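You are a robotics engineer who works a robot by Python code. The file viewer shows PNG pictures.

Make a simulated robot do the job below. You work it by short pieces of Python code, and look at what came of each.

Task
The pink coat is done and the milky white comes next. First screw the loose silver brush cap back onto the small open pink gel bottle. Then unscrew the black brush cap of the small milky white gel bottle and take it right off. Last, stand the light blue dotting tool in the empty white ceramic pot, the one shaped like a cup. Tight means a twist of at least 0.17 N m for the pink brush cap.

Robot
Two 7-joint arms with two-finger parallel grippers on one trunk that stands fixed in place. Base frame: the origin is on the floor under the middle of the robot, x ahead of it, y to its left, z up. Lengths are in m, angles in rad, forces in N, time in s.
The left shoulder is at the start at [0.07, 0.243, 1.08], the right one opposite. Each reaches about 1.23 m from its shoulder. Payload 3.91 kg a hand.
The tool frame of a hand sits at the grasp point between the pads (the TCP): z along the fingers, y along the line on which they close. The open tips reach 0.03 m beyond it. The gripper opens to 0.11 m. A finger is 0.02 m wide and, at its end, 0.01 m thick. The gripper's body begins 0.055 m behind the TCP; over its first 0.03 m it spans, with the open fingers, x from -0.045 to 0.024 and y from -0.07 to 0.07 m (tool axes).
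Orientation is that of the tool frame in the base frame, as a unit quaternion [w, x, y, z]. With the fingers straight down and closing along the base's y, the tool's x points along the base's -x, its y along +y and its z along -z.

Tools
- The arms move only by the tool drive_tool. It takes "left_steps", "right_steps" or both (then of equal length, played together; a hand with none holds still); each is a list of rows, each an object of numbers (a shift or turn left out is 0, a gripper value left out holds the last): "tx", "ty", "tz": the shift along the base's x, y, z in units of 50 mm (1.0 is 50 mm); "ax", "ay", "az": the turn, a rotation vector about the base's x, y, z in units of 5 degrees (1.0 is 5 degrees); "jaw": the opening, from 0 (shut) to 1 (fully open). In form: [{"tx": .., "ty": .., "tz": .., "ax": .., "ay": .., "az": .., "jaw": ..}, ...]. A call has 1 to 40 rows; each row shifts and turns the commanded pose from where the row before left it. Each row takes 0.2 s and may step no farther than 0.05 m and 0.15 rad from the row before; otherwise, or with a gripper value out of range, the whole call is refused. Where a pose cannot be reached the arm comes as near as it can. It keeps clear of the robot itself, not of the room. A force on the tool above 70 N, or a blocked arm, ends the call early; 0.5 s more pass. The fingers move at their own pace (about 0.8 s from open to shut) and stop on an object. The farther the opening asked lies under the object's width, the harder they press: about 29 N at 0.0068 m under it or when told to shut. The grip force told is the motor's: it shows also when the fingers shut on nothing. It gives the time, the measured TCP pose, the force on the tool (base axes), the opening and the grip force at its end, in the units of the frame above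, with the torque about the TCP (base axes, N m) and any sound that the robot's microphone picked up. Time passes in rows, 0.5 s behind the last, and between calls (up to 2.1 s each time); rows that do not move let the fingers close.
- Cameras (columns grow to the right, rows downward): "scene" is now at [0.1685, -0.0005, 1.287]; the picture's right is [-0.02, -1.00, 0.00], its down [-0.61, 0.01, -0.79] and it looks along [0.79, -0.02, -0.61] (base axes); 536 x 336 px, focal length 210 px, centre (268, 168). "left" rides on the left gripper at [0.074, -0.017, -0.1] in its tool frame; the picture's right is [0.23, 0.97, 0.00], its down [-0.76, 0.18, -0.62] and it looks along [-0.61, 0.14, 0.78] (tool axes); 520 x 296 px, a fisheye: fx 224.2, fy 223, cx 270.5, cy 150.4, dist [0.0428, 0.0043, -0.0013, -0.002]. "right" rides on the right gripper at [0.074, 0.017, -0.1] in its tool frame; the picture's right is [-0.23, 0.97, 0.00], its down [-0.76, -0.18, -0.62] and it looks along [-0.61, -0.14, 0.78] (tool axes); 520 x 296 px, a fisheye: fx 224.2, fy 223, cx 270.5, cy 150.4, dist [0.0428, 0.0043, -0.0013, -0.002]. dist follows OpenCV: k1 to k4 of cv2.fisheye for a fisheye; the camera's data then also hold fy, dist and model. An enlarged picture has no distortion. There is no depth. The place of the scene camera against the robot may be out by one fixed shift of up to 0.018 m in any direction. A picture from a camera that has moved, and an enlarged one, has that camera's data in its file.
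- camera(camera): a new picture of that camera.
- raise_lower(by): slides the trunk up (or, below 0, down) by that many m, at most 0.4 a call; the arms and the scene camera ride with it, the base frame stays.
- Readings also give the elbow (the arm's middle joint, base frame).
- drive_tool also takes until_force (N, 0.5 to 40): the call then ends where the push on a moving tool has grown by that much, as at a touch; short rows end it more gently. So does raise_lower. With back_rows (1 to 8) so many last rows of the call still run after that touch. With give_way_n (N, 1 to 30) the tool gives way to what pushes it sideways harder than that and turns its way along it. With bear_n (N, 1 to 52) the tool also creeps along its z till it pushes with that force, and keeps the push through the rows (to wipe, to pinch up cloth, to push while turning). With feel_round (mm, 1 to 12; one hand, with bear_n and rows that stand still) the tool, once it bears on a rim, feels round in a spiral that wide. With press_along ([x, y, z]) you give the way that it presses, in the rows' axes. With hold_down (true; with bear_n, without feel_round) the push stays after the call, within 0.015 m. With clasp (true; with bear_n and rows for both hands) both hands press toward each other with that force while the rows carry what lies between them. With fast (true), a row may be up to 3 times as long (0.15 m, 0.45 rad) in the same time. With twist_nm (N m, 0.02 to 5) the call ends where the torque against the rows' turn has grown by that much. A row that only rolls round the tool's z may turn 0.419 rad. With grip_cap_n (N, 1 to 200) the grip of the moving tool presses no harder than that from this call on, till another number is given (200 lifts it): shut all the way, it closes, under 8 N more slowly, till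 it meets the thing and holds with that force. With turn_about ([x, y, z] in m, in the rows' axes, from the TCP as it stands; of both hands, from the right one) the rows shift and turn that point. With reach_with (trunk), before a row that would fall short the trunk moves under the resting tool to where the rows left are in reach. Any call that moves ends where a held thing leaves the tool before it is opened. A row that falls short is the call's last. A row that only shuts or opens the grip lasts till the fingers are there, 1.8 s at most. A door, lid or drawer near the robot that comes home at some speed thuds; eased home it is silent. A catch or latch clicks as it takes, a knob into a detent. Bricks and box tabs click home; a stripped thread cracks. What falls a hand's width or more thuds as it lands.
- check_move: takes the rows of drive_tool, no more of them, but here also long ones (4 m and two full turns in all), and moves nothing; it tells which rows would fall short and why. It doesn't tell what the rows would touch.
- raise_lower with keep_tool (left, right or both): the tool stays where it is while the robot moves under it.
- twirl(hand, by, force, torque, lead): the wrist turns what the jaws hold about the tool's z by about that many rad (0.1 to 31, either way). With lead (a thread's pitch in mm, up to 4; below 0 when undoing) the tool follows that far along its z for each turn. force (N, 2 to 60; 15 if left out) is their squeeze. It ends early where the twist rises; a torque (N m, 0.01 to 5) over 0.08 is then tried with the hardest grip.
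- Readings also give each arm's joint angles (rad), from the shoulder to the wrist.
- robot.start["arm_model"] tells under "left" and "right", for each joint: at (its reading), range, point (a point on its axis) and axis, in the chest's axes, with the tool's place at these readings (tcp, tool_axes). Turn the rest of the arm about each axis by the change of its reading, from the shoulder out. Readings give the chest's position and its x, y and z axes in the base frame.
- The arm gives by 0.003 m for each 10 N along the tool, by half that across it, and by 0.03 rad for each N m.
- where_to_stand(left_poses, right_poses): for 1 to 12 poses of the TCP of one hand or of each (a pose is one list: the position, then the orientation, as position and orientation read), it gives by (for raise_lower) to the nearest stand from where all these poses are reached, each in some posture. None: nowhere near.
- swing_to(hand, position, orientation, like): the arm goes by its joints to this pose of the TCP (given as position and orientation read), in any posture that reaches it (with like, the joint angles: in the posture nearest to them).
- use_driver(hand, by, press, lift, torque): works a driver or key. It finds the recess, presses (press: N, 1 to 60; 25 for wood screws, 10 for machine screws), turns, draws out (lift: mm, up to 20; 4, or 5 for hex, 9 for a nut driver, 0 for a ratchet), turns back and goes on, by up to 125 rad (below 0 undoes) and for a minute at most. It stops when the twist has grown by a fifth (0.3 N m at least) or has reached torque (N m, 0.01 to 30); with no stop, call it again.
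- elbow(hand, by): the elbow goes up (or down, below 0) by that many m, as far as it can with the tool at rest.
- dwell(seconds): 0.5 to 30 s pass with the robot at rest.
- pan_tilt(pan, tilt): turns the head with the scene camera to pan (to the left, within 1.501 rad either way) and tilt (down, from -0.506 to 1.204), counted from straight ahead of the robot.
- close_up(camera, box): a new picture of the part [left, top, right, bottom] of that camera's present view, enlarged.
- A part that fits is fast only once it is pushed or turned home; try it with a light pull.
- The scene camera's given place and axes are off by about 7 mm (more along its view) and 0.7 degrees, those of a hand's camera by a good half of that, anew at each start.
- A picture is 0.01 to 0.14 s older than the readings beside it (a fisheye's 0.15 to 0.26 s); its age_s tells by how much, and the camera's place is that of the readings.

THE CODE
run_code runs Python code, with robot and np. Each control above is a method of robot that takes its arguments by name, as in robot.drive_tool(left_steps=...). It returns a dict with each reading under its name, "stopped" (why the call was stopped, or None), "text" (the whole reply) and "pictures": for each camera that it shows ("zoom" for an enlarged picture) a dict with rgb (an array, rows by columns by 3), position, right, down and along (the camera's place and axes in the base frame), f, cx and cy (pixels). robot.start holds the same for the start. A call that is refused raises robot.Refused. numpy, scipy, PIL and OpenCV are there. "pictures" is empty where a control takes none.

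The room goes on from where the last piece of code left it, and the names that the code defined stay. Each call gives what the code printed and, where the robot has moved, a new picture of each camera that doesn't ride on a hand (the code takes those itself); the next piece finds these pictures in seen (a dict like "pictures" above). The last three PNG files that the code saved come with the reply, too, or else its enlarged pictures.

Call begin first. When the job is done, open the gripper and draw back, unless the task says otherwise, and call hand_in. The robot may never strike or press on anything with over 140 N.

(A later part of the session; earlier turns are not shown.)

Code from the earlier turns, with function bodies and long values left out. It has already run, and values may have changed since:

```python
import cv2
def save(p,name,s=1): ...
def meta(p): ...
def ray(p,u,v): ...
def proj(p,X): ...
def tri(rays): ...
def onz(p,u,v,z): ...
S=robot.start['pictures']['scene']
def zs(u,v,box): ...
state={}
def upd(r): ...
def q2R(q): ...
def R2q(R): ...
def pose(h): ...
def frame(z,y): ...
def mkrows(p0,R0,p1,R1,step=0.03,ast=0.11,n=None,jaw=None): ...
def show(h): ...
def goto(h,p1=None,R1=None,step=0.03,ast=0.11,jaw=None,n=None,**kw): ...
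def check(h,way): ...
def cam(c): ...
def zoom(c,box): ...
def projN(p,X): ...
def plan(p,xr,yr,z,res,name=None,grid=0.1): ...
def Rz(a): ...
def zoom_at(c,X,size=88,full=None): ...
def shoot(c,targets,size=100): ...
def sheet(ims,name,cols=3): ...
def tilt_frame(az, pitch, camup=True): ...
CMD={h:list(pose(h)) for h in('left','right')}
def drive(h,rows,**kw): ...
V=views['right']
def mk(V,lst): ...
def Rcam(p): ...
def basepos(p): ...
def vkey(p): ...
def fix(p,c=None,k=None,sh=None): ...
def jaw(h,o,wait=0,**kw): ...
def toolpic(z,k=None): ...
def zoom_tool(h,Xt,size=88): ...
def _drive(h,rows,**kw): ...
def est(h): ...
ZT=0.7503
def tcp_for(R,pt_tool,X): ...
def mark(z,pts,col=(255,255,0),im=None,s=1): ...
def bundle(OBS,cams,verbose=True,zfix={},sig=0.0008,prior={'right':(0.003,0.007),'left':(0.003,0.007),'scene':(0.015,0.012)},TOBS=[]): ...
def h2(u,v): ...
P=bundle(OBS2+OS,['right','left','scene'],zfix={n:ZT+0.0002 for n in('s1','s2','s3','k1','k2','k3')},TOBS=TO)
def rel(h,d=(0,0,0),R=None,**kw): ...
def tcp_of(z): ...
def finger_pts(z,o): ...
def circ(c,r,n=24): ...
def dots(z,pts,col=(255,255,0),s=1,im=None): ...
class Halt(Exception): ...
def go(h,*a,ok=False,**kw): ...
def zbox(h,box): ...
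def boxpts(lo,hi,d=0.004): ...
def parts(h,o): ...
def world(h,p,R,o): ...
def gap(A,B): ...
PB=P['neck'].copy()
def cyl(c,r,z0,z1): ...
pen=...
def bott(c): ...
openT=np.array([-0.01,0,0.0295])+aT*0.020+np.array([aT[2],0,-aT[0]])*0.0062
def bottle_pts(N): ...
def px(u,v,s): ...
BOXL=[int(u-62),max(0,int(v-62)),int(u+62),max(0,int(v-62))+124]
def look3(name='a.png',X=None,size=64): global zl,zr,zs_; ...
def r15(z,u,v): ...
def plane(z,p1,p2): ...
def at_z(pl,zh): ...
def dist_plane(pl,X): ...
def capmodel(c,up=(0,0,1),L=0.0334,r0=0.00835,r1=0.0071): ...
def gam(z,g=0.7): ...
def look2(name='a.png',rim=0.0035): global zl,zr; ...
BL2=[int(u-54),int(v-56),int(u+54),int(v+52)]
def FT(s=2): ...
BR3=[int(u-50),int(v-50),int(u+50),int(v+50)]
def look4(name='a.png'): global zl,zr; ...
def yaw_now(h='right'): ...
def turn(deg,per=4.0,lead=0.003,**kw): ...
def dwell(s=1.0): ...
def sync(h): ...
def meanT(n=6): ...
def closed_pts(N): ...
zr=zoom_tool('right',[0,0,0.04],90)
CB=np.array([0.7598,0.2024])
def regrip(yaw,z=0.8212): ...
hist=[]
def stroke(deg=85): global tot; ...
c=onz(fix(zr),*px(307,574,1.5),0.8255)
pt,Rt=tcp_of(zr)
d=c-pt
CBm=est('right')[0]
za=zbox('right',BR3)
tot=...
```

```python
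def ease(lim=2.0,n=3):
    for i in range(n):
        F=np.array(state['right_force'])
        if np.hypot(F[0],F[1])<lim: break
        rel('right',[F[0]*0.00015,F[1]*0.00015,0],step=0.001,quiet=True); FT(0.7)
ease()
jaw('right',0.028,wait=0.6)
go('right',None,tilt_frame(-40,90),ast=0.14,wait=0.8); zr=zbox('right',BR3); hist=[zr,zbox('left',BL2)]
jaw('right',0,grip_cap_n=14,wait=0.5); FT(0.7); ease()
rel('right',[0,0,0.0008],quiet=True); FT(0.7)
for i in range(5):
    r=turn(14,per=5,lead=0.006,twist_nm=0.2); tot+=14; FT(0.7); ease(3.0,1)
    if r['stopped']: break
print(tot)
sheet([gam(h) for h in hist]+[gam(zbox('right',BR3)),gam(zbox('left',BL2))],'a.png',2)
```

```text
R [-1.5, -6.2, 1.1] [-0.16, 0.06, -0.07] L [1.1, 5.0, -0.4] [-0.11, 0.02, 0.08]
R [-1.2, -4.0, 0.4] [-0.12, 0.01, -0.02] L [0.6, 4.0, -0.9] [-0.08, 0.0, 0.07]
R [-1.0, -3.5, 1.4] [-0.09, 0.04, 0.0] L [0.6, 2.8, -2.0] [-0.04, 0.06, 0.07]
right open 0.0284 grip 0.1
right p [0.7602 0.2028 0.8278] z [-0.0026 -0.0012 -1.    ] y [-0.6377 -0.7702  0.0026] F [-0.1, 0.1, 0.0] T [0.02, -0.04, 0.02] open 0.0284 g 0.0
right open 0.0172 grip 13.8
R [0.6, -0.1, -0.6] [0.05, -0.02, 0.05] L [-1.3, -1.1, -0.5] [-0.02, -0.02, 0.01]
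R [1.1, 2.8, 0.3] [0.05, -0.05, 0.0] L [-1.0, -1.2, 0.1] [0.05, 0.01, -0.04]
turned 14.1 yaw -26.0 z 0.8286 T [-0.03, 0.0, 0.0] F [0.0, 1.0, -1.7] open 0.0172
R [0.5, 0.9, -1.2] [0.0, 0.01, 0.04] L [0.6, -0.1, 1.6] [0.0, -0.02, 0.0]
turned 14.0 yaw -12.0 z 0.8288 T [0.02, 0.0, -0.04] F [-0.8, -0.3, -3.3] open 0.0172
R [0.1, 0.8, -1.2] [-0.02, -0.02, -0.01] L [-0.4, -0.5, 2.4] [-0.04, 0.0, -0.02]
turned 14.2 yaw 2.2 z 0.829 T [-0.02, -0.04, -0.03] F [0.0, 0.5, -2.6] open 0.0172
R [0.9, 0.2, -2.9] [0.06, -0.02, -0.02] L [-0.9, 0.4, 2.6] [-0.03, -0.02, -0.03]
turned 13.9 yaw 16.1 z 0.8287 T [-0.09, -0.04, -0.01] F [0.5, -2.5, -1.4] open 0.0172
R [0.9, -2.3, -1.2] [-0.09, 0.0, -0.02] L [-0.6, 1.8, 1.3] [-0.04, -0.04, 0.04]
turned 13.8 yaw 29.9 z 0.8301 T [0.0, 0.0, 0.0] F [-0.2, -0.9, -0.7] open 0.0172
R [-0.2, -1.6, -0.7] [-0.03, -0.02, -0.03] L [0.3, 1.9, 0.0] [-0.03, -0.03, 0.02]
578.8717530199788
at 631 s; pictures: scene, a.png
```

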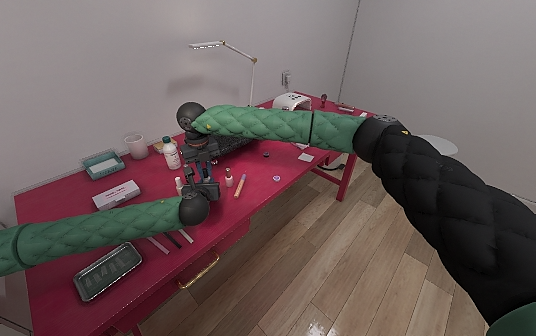

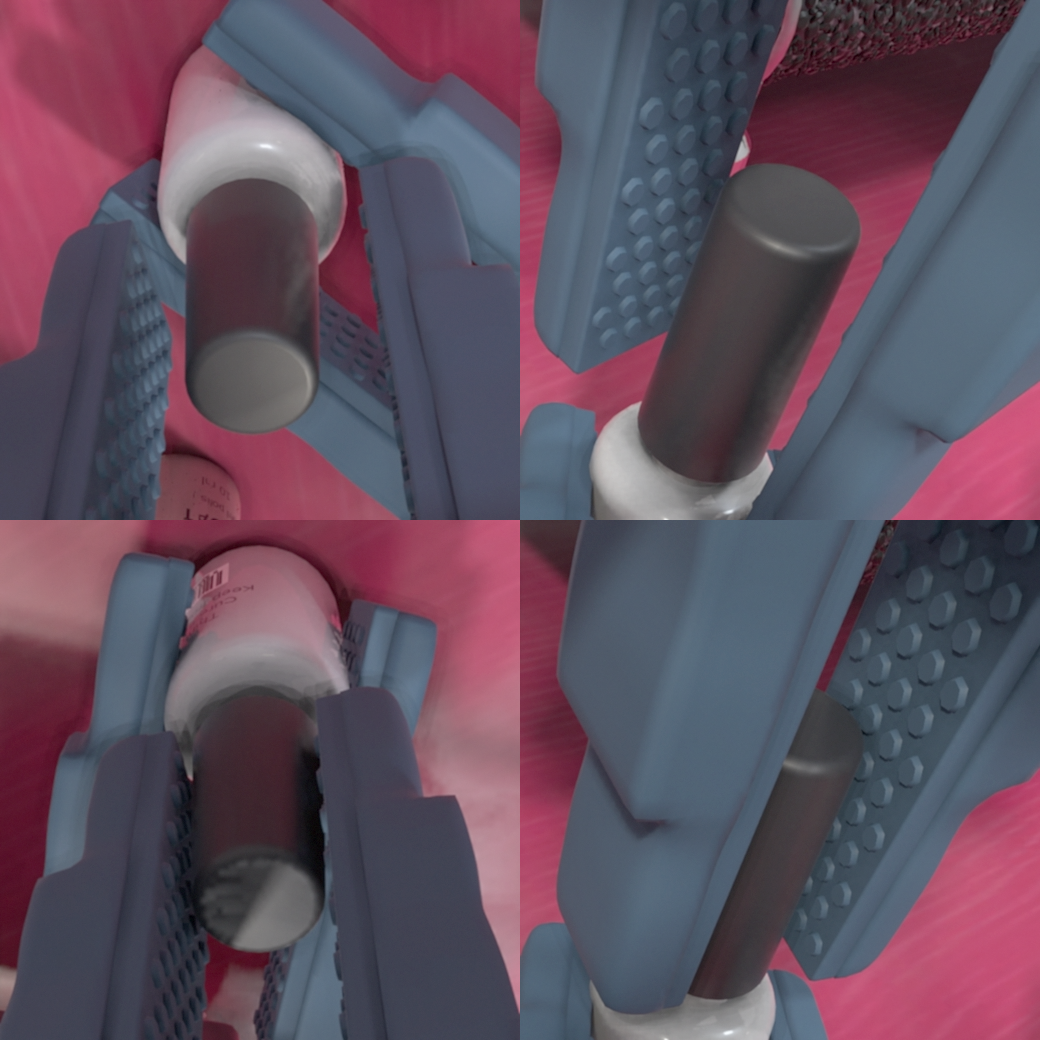

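```python
for i in range(3):
    r=rel('right',[0,0,0.001],step=0.0005,until_force=4,ok=True,quiet=True); FT(0.7)
    if r['stopped'] or state['right_force'][2]<-4: break
show('right'); look4()
```

```text
R [0.7, -0.6, -2.7] [0.0, -0.02, -0.01] L [0.5, 1.3, 2.3] [0.0, -0.03, 0.0]
R [0.3, -0.4, -6.2] [-0.02, -0.01, -0.02] L [-0.1, 1.0, 5.3] [-0.03, -0.03, 0.01]
right p [0.7618 0.2014 0.8315] z [-0.0039 -0.001  -1.    ] y [ 0.4986 -0.8668 -0.001 ] F [0.3, -0.4, -6.2] T [-0.02, -0.01, -0.02] open 0.0172 g 14.3
at 634 s; pictures: scene, a.png
```

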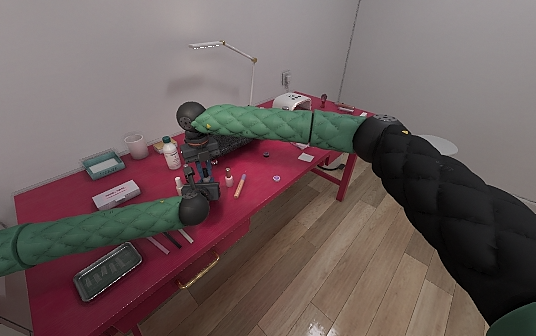

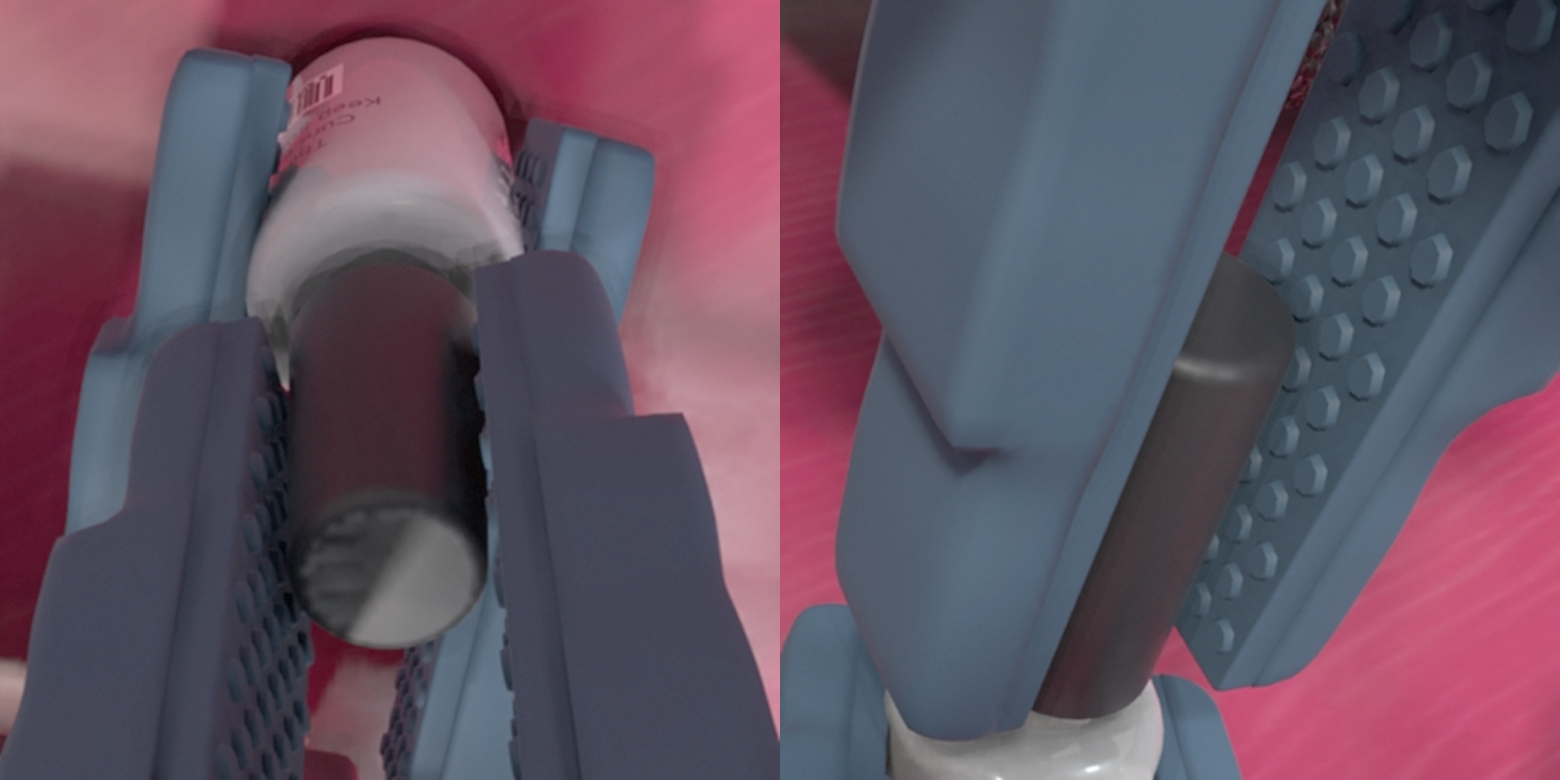

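```python
rel('right',[0,0,-0.002],step=0.001,quiet=True); FT(0.7)
def stroke2():
    global tot
    jaw('right',0.028,wait=0.6)
    go('right',None,tilt_frame(-40,90),ast=0.14,wait=0.8); hist.extend([zbox('right',BR3),zbox('left',BL2)])
    jaw('right',0,grip_cap_n=14,wait=0.5); FT(0.7); ease()
    for i in range(5):
        for j in range(3):
            if state['right_force'][2]<-1.8: break
            rel('right',[0,0,0.0007],quiet=True); dwell(0.7)
        else:
            if state['right_force'][2]>-1.2: print('free?'); return True
        r=turn(14,per=5,lead=0.003,twist_nm=0.2); tot+=14; dwell(0.7); ease(3.0,1)
        if r['stopped']: break
    return False
hist=[]; free=stroke2(); print(tot,free); FT(0.7); show('right')
sheet([gam(h) for h in hist]+[gam(zbox('right',BR3)),gam(zbox('left',BL2))],'a.png',2)
```

```text
R [0.0, 0.4, -3.3] [0.03, -0.02, 0.01] L [0.1, -0.1, 1.7] [0.03, -0.02, -0.02]
right open 0.0281 grip 0.0
right p [0.7605 0.2029 0.831 ] z [ 0.0038 -0.0014 -1.    ] y [-0.6397 -0.7686 -0.0014] F [-1.1, -0.8, 0.1] T [0.01, 0.02, 0.02] open 0.0281 g 0.1
right open 0.0173 grip 14.6
R [0.2, 0.9, -0.1] [0.0, -0.03, -0.02] L [-1.0, 0.3, 0.7] [0.01, 0.01, -0.01]
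turned 13.6 yaw -26.1 z 0.831 T [0.02, -0.03, -0.01] F [1.1, 1.9, -4.5] open 0.0172
turned 14.3 yaw -11.8 z 0.8306 T [-0.01, -0.02, -0.01] F [-0.2, -0.6, -3.2] open 0.0172
turned 14.0 yaw 2.1 z 0.8308 T [-0.02, 0.0, 0.0] F [0.6, -1.1, -2.7] open 0.0172
turned 13.9 yaw 16.0 z 0.8309 T [0.07, 0.0, -0.04] F [-0.7, 0.4, -2.9] open 0.0172
turned 14.0 yaw 30.0 z 0.8311 T [-0.02, 0.03, -0.04] F [-0.8, -1.4, -3.1] open 0.0172
648.8717530199788 False
R [0.5, -2.5, -2.8] [-0.08, -0.02, -0.02] L [-0.2, 2.0, 4.2] [-0.01, -0.06, 0.06]
right p [0.7605 0.202  0.8311] z [-0.0082 -0.0001 -1.    ] y [ 0.5003 -0.8659 -0.004 ] F [0.5, -2.5, -2.8] T [-0.08, -0.02, -0.02] open 0.0172 g 13.3
at 654 s; pictures: scene, a.png
```

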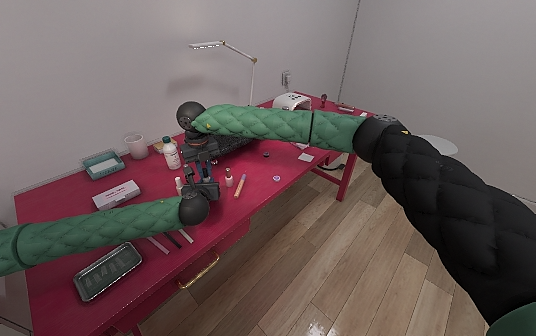

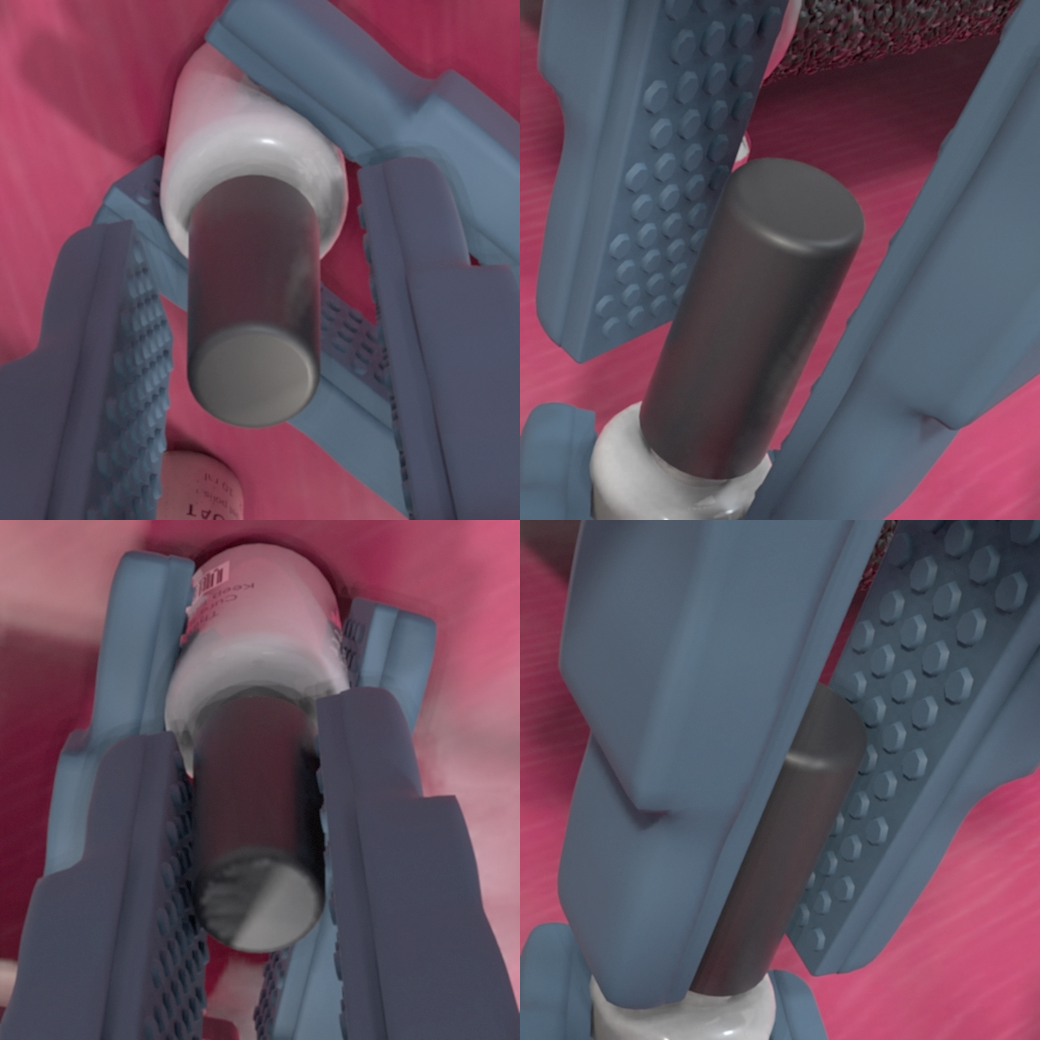

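```python
hist=[]
for k in range(2):
    free=stroke2(); print(tot,free)
    if free: break
FT(0.7); show('right')
sheet([gam(h) for h in hist]+[gam(zbox('right',BR3)),gam(zbox('left',BL2))],'a.png',2)
```

```text
right open 0.0281 grip 0.0
right p [0.7608 0.2018 0.8316] z [ 0.0044  0.0005 -1.    ] y [-0.6426 -0.7662 -0.0032] F [0.9, -0.8, 0.0] T [0.0, -0.02, -0.02] open 0.0281 g 0.1
right open 0.0171 grip 14.4
R [1.1, 1.0, 0.0] [0.05, 0.03, 0.05] L [-0.3, -1.2, 0.5] [0.03, -0.05, -0.03]
turned 13.8 yaw -26.0 z 0.8341 T [0.05, -0.01, 0.01] F [0.0, 0.7, 0.2] open 0.0171
free?
662.8717530199788 True
R [0.0, 1.1, -0.6] [0.04, -0.02, -0.01] L [-0.2, -0.5, -1.6] [0.05, -0.01, 0.0]
right p [0.761  0.2015 0.8347] z [-0.0015  0.0024 -1.    ] y [-0.4404 -0.8978 -0.0015] F [0.0, 1.1, -0.6] T [0.04, -0.02, -0.01] open 0.0171 g 14.4
at 670 s; pictures: scene, a.png
```

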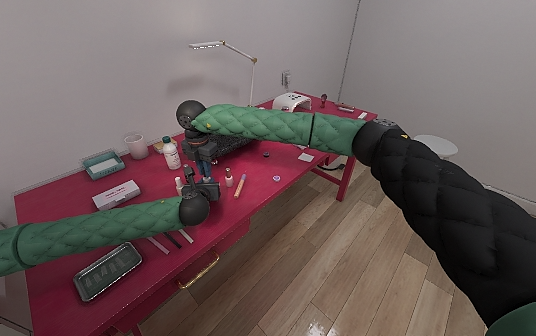

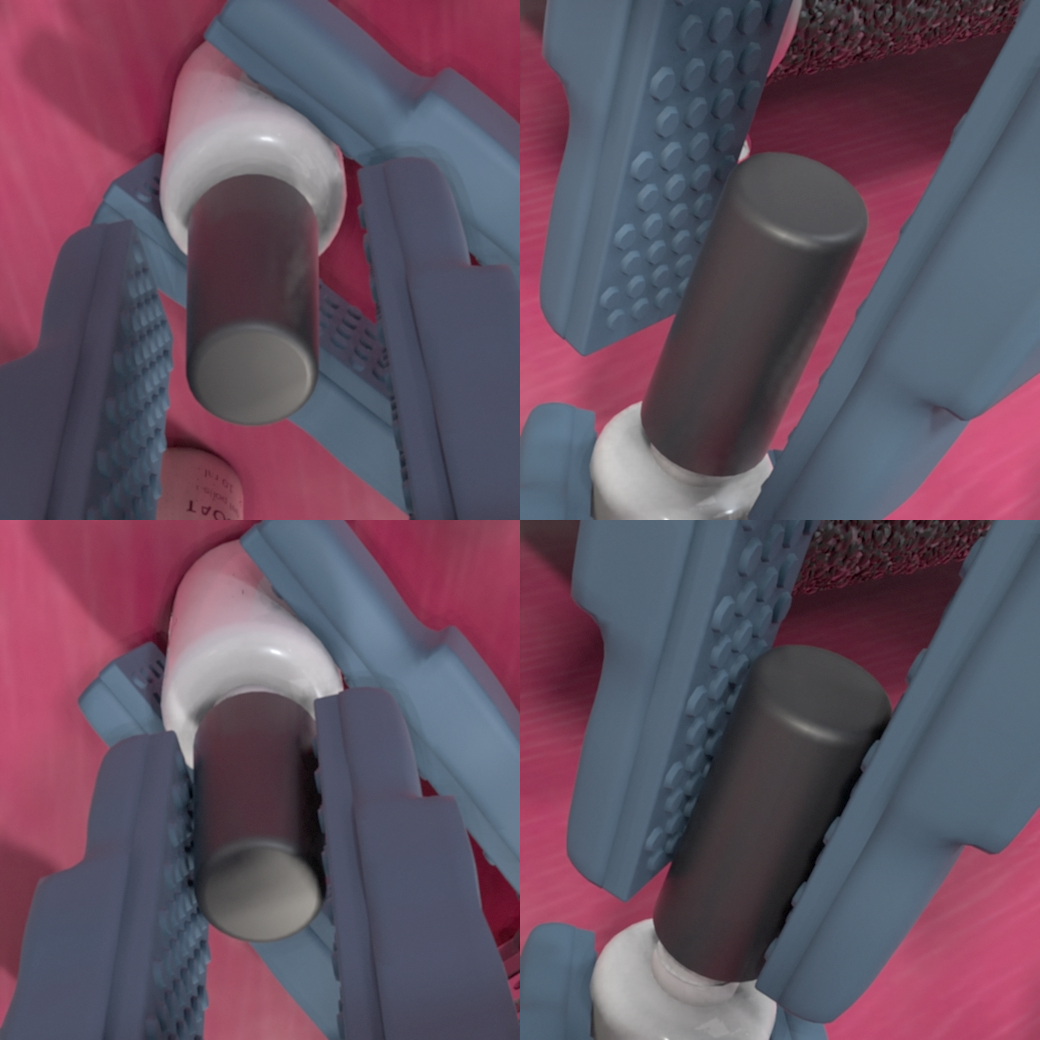

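```python
CBm=np.array([0.7612,0.2025]); WL=world('left',*est('left'),0.0243)
im=plan(fix(dict(S,cam='scene')),(0.7,1.2),(-0.1,0.6),0.825,0.0008,'a.png',grid=0.05)
arm=np.array([[0.86+s*0.13+w*0.74,0.17-s*0.14+w*0.68,z] for s in np.linspace(-0.1,1.5,40) for w in np.linspace(0,0.1,10) for z in(0.79,0.81,0.835)])
OBST={'pen':pen,'pink':bott(PB),'base':bott(P['base']),'top':bott(P['top']),'arm':arm}
for az in(-135,-125,-115,-100,-85,-70,-55,-45):
    Ri=tilt_frame(az,147); pi=tcp_for(Ri,openT,[*CBm,0.7965]); Wi=world('right',pi,Ri,0.028)
    print(az,gap(Wi,WL),gap({k:v for k,v in Wi.items() if k[0]!='f'},WL),gap(Wi,OBST))
```

```text
-135 (0.0008, 'rail', 'cam') (0.0008, 'rail', 'cam') (0.0244, 'f-1', 'pink')
-125 (0.001, 'rail', 'rail') (0.001, 'rail', 'rail') (0.0168, 'f-1', 'pink')
-115 (0.0022, 'rail', 'rail') (0.0022, 'rail', 'rail') (0.0122, 'f-1', 'pink')
-100 (0.0072, 'rail', 'rail') (0.0072, 'rail', 'rail') (0.011, 'rail', 'pink')
-85 (0.0086, 'f1', 'f1') (0.0254, 'rail', 'rail') (0.0112, 'rail', 'pink')
-70 (0.0061, 'f1', 'f1') (0.0421, 'rail', 'rail') (0.011, 'rail', 'pink')
-55 (0.0069, 'f1', 'f1') (0.061, 'rail', 'rail') (0.0019, 'rail', 'arm')
-45 (0.008, 'f1', 'f1') (0.0735, 'rail', 'rail') (0.0016, 'rail', 'arm')
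at 670 s; pictures: a.png
```

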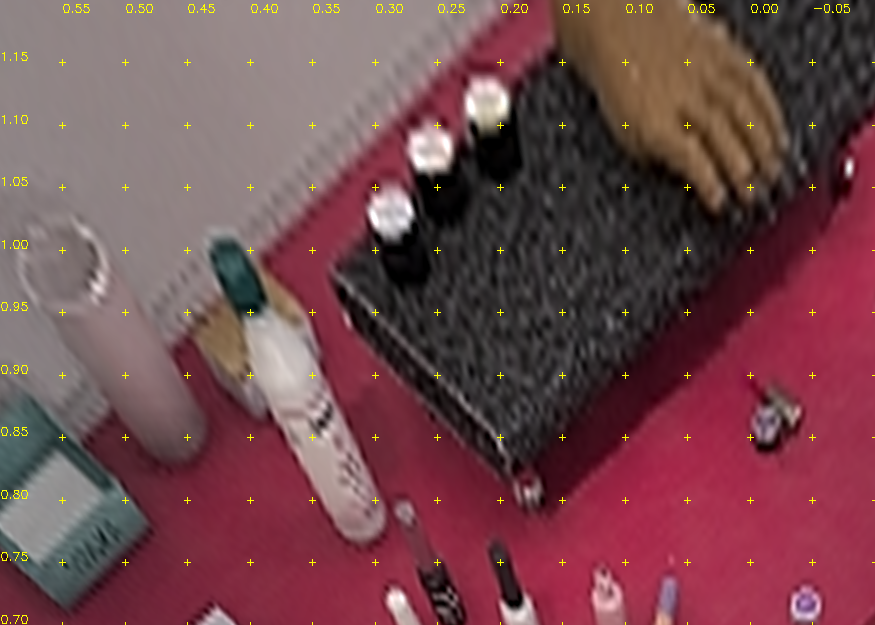

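```python
rel('right',[0,0,0.012],step=0.0015,until_force=3,wait=0.6)
za=zbox('left',BL2)
rel('right',[0,0,0.036],step=0.002,until_force=3,wait=0.6)
zb=zbox('left',[BOXL[0],0,BOXL[2]+20,144])
rel('right',[0,0,0.035],step=0.008,wait=0.6)
zc=zbox('left',BL2)
sheet([gam(za),gam(zb),gam(zc)],'a.png')
ims=[plan(fix(V[i]['full']),(0.66,1.06),(-0.34,0.06),ZT,0.0006,grid=0.05) for i in (4,5)]
sheet(ims,'b.png',2)
```

```text
right p [0.7612 0.2014 0.8486] z [-0.0039  0.0009 -1.    ] y [-0.4404 -0.8978  0.0009] F [0.4, 0.0, 0.1] T [0.0, 0.02, -0.01] open 0.0171 g 14.0
right p [0.762  0.2016 0.8831] z [-0.0039  0.0009 -1.    ] y [-0.4404 -0.8978  0.0009] F [-0.2, -0.1, -0.2] T [0.0, 0.0, 0.0] open 0.0171 g 14.1
right p [0.7608 0.2024 0.918 ] z [-0.0039  0.0009 -1.    ] y [-0.4404 -0.8978  0.0009] F [-1.0, -0.1, 0.2] T [0.01, 0.04, 0.0] open 0.0171 g 14.5
at 679 s; pictures: scene, a.png, b.png
```

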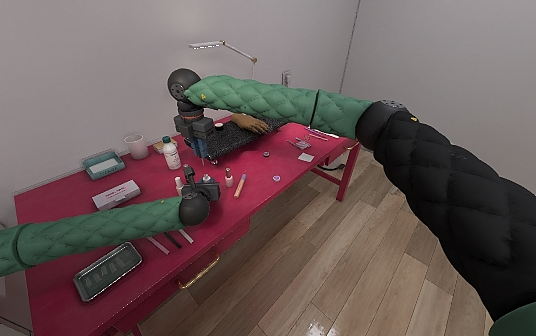

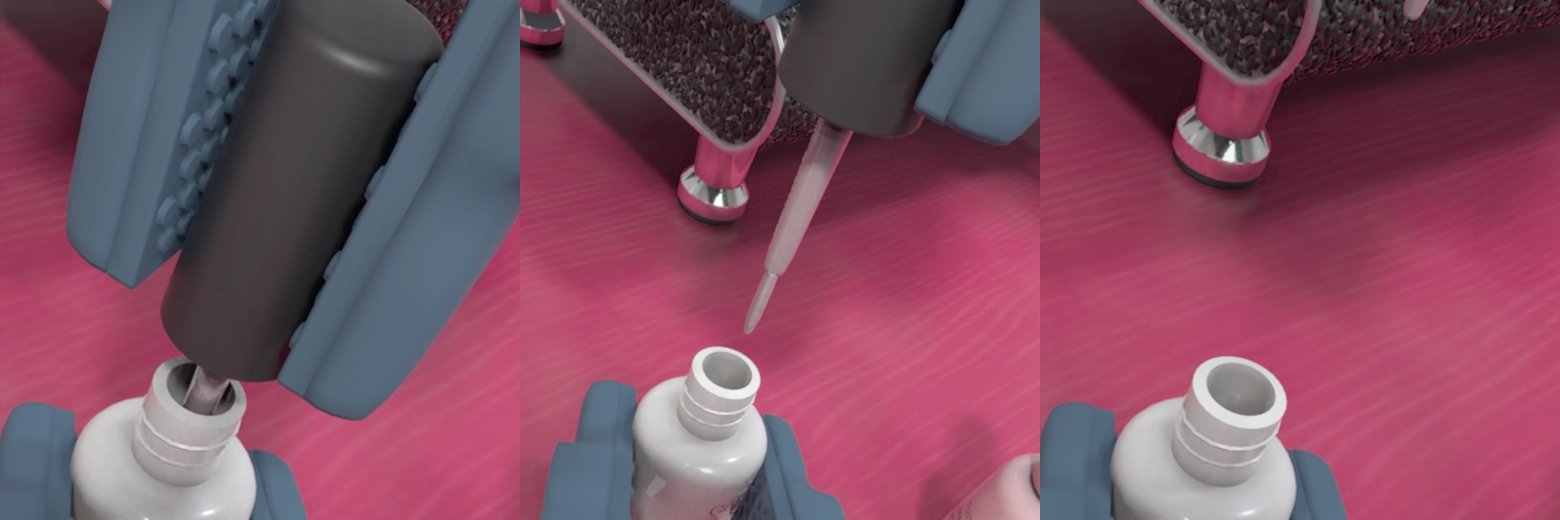

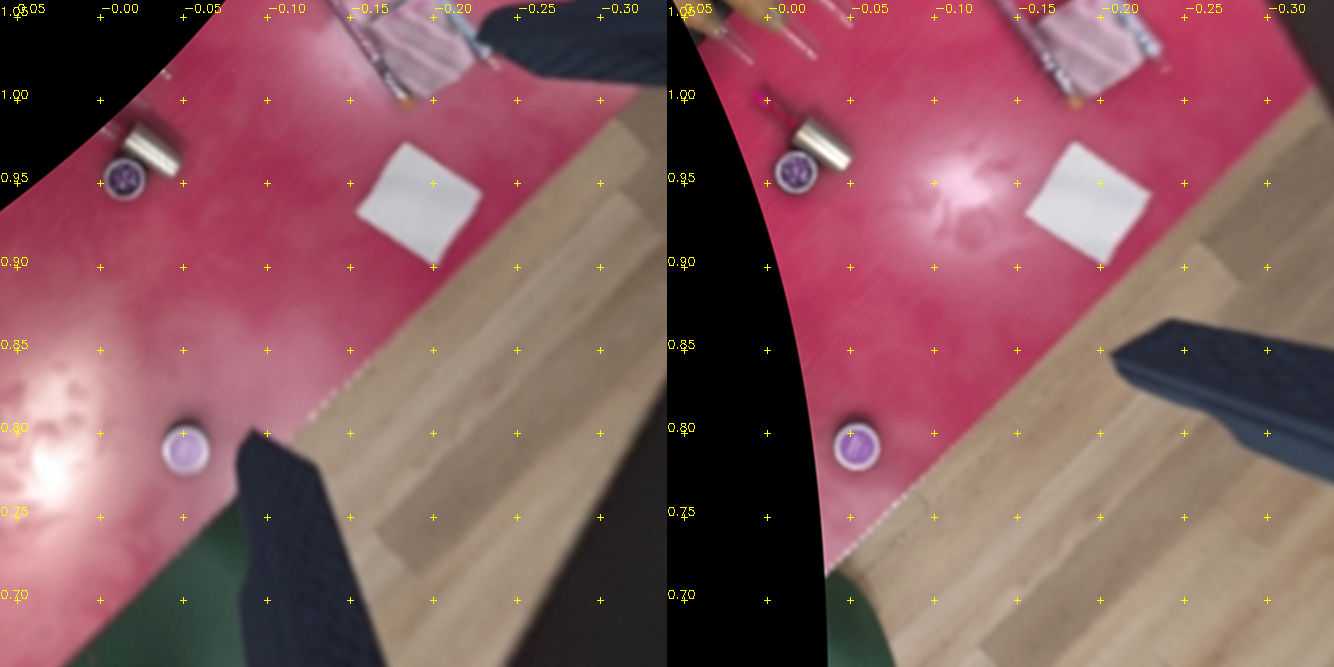

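```python
go('right',[0.80,0.05,0.93],tilt_frame(10,90),step=0.015,ast=0.08,quiet=True)
go('right',[0.82,-0.07,0.92],tilt_frame(45,80),step=0.015,ast=0.08)
za=zbox('left',[BOXL[0],30,BOXL[2]+20,174])
jaw('left',0.031,wait=0.6); jaw('left',0.038,wait=0.8); sync('left')
zb=zbox('left',[BOXL[0],30,BOXL[2]+20,174])
R=pose('left')[1]
rel('left',-R[:,2]*0.04+[0,0,0.003],step=0.004,until_force=3,quiet=True)
rel('left',-R[:,2]*0.03+[0,0,0.03],step=0.01,wait=0.8)
zc=zoom_at('left',[0.76,0.19,0.78],170)
sheet([gam(za),gam(zb),gam(zc)],'a.png')
E=np.array([0.825,-0.143,ZT]); n_=np.array([0.7071,0.7071,0])
Rh=tilt_frame(45,3); ph=tcp_for(Rh,[-0.01,0,0.03],E+n_*0.074+[0,0,0.001]); print(ph)
check('right',[(ph+[0,0,0.08],Rh),(ph,Rh),(ph-n_*0.06+[0,0,0.003],Rh)])
```

```text
right p [ 0.82   -0.071   0.9192] z [ 0.1195  0.1274 -0.9846] y [ 0.7099 -0.7043 -0.005 ] F [0.1, -0.5, 0.3] T [0.0, 0.0, 0.01] open 0.017 g 14.0
left open 0.0308 grip 0.1
left open 0.0375 grip 0.1
left p [0.6832 0.1953 0.8353] z [ 0.9386  0.0582 -0.3401] y [ 0.0616 -0.9981 -0.0007] F [-0.8, -0.4, 0.3] T [0.01, -0.01, 0.01] open 0.0375 g 0.2
[ 0.8565 -0.1115  0.7629]
every row is in reach
at 691 s; pictures: scene, a.png
```

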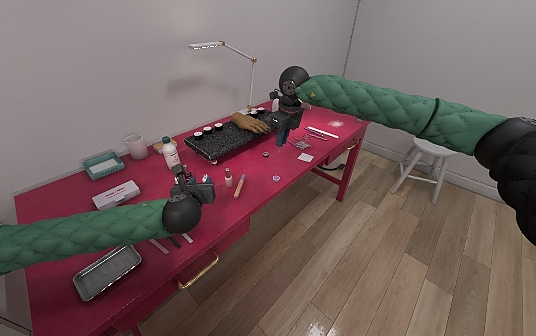

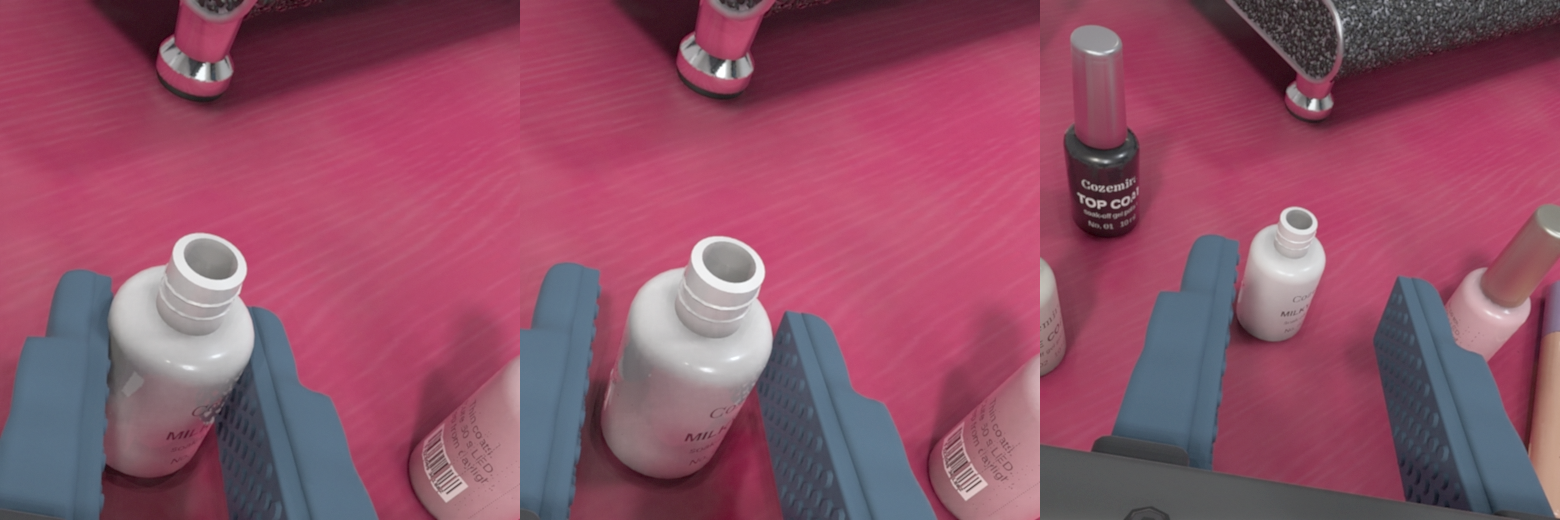

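```python
go('left',[0.65,0.2,0.93],tilt_frame(0,35),step=0.02,quiet=True)
sync('right')
go('right',ph+[0,0,0.10]-n_*0.005,Rh,step=0.015,ast=0.07,quiet=True)
go('right',ph+[0,0,0.035]-n_*0.005,Rh,step=0.01,until_force=5,wait=0.8)
print(state['right_elbow'],est('right')[0])
zr=zbox('right',[BR3[0]-40,20,BR3[2]+40,200]); zs_=zoom_at('scene',ph-n_*0.05+[0,0,0.03],120)
edge=[E+np.array([-0.7071,0.7071,0])*s for s in np.linspace(-0.12,0.12,25)]
sheet([dots(gam(zr),edge,s=1.3),dots(zs_,edge,s=1.6)],'a.png',2)
```

```text
right p [ 0.8523 -0.1138  0.7988] z [ 0.7052  0.7073 -0.0498] y [ 0.708  -0.7062 -0.0054] F [0.0, -0.4, -0.8] T [0.0, -0.01, 0.04] open 0.017 g 14.0
[0.3559, -0.5976, 0.793] [ 0.8526 -0.1144  0.7991]
at 702 s; pictures: scene, a.png
```

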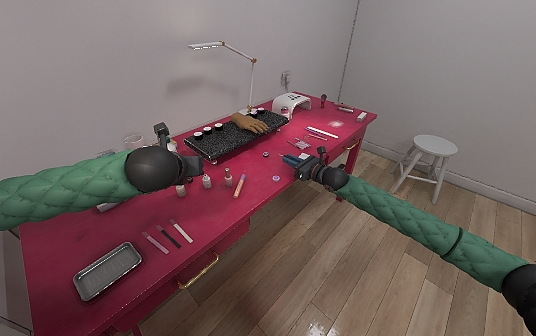

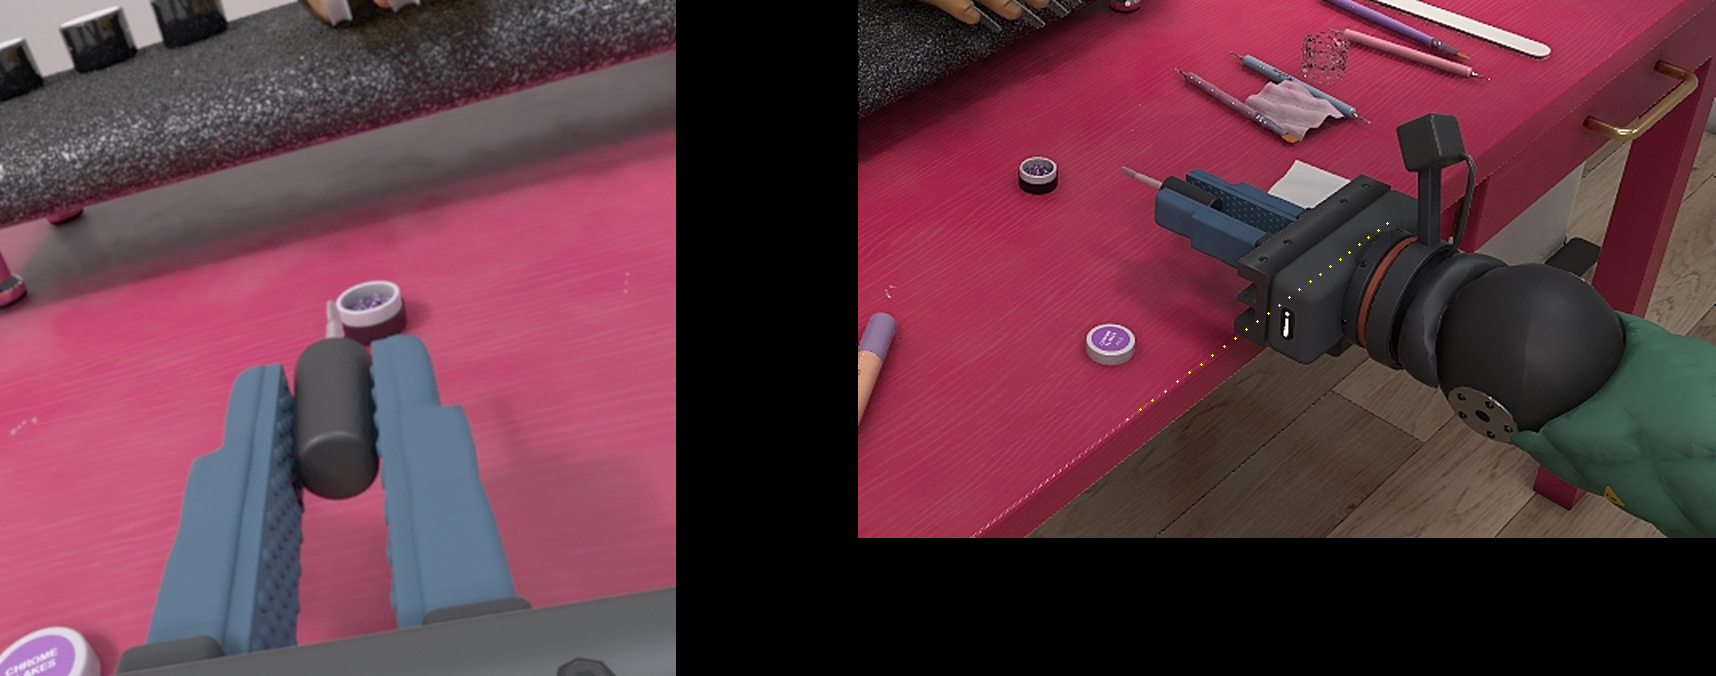

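```python
rel('right',n_*0.006+[0,0,-0.008],step=0.004,until_force=4,quiet=True)
rel('right',[0,0,-0.02],step=0.002,until_force=3,wait=0.5)
r=rel('right',[0,0,-0.012],step=0.0006,until_force=2.5,wait=0.7,ok=True); print(est('right')[0])
zr=zbox('right',[BR3[0]-15,BR3[1]-30,BR3[2]+15,BR3[3]]); zs_=zoom_at('scene',ph+[0,0,0.01],80)
sheet([dots(gam(zr),[],s=1.3),dots(zs_,[],s=1.4)],'a.png',2)
```

```text
right p [ 0.8573 -0.1076  0.7707] z [ 0.703   0.7095 -0.0485] y [ 0.7102 -0.704  -0.0049] F [-0.1, -0.8, -0.3] T [0.01, 0.01, 0.02] open 0.017 g 14.2
STOPPED stopped in row 16 (right hand): the force on the tool changed by as much as was asked; the commanded pose now lies on the row's line, as far along as the tool got
  | stopped in row 16 (right hand): the force on the tool changed by as much as was asked; the commanded pose now lies on the row's line, as far along as the tool got
right p [ 0.8576 -0.1096  0.7628] z [ 0.7026  0.7099 -0.0498] y [ 0.7106 -0.7036 -0.0055] F [-0.1, 0.7, 0.4] T [0.0, 0.01, 0.03] open 0.017 g 13.8
[ 0.8582 -0.1096  0.762 ]
at 711 s; pictures: scene, a.png
```

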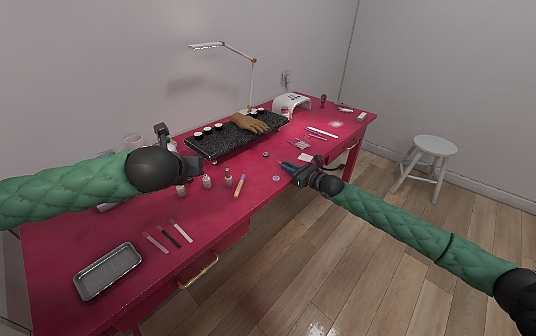

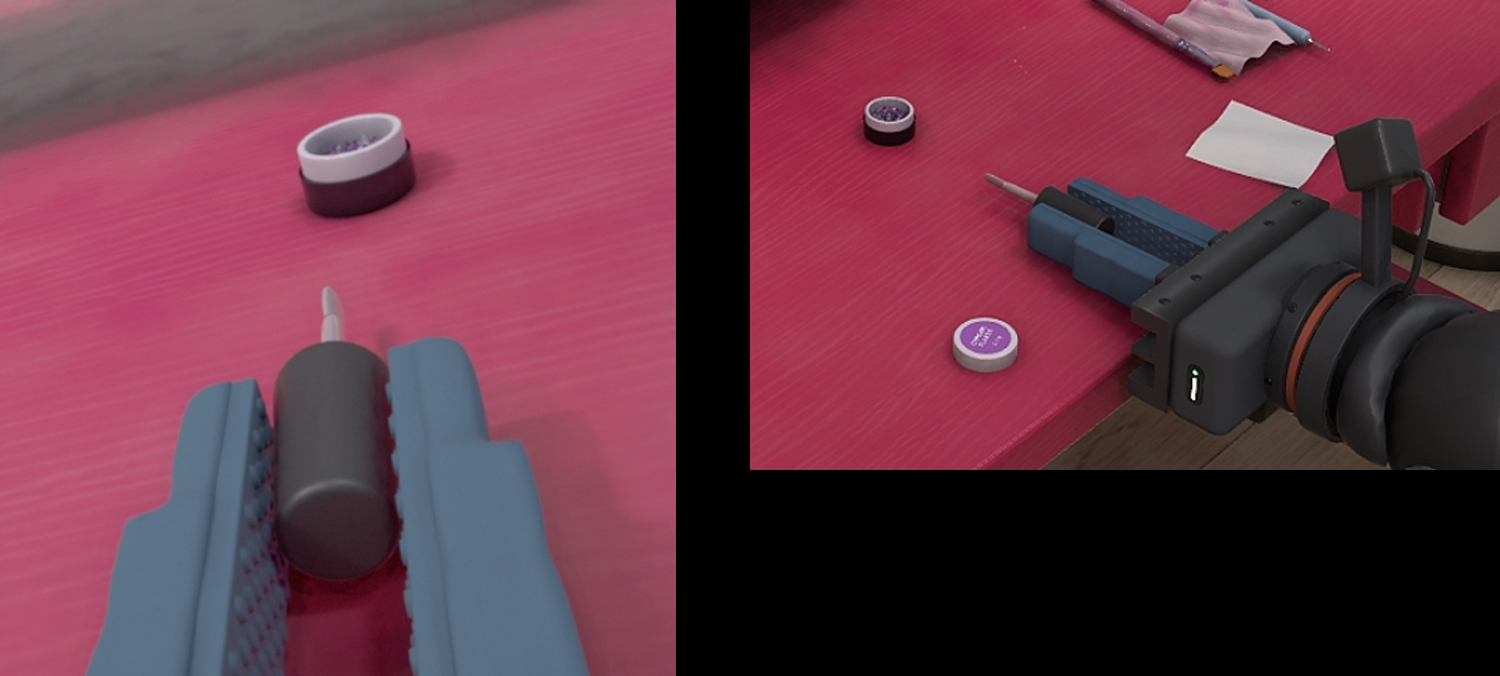

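```python
BX=[BR3[0]-15,BR3[1]-30,BR3[2]+15,BR3[3]]
jaw('right',0.0215,wait=1.5); za=zbox('right',BX)
jaw('right',0.032,wait=1.5); zb=zbox('right',BX)
rel('right',[0,0,0.03],step=0.004,quiet=True); rel('right',[0,0,0.06],step=0.015,wait=1.0)
zc=zoom_at('right',E+n_*0.07,130)
sheet([gam(za),gam(zb),gam(zc)],'a.png')
```

```text
right open 0.0218 grip 0.1
right open 0.0319 grip 0.3
right p [ 0.8554 -0.1079  0.8527] z [ 0.7038  0.7085 -0.0517] y [ 0.7093 -0.7049 -0.0047] F [0.2, -0.2, 0.2] T [-0.01, -0.03, 0.0] open 0.0319 g 0.2
at 720 s; pictures: scene, a.png
```

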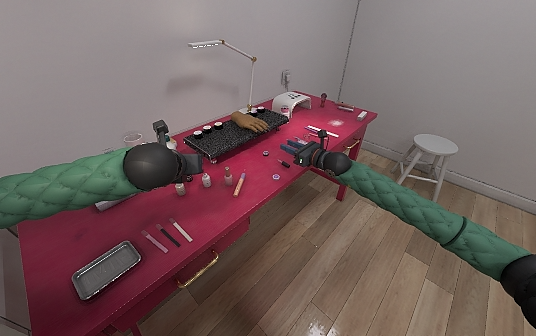

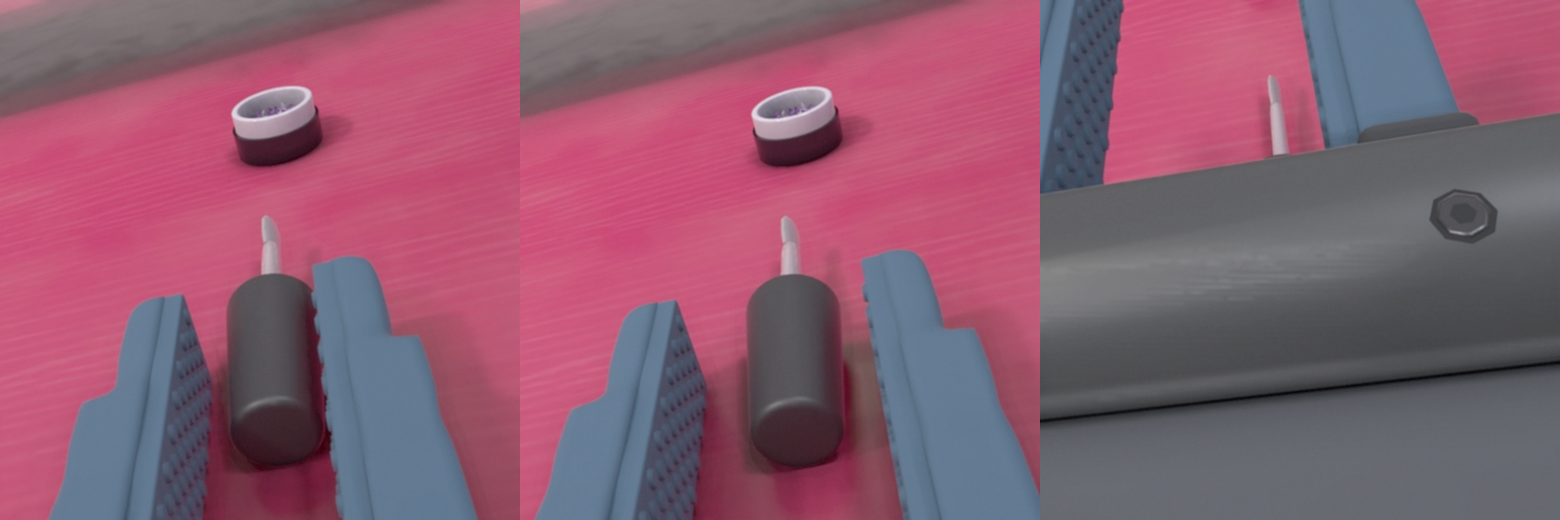

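```python
go('right',[0.88,-0.17,0.92],tilt_frame(42,45),step=0.02,quiet=True)
go('left',[0.66,0.28,1.06],tilt_frame(20,-22),step=0.025,wait=0.8)
Lf=cam('left'); Lf['cam']='left'; Lf['tcp']=pose('left'); Sf=cam('scene'); Sf['cam']='scene'
sheet([cv2.resize(Lf['rgb'],None,fx=2,fy=2,interpolation=cv2.INTER_CUBIC),cv2.resize(Sf['rgb'],None,fx=2,fy=2,interpolation=cv2.INTER_CUBIC)],'a.png',1)
ims=[plan(fix(V[i]['z'][1]),(0.99,1.15),(-0.27,-0.10),ZT+0.004,0.00022,grid=0.01) for i in (4,2)]
sheet(ims,'b.png',2)
```

```text
left p [0.6612 0.2803 1.0586] z [0.868  0.3158 0.3833] y [ 0.3425 -0.9395 -0.0014] F [-0.1, -0.4, -0.5] T [-0.02, -0.01, -0.04] open 0.0375 g 0.1
at 726 s; pictures: scene, a.png, b.png
```

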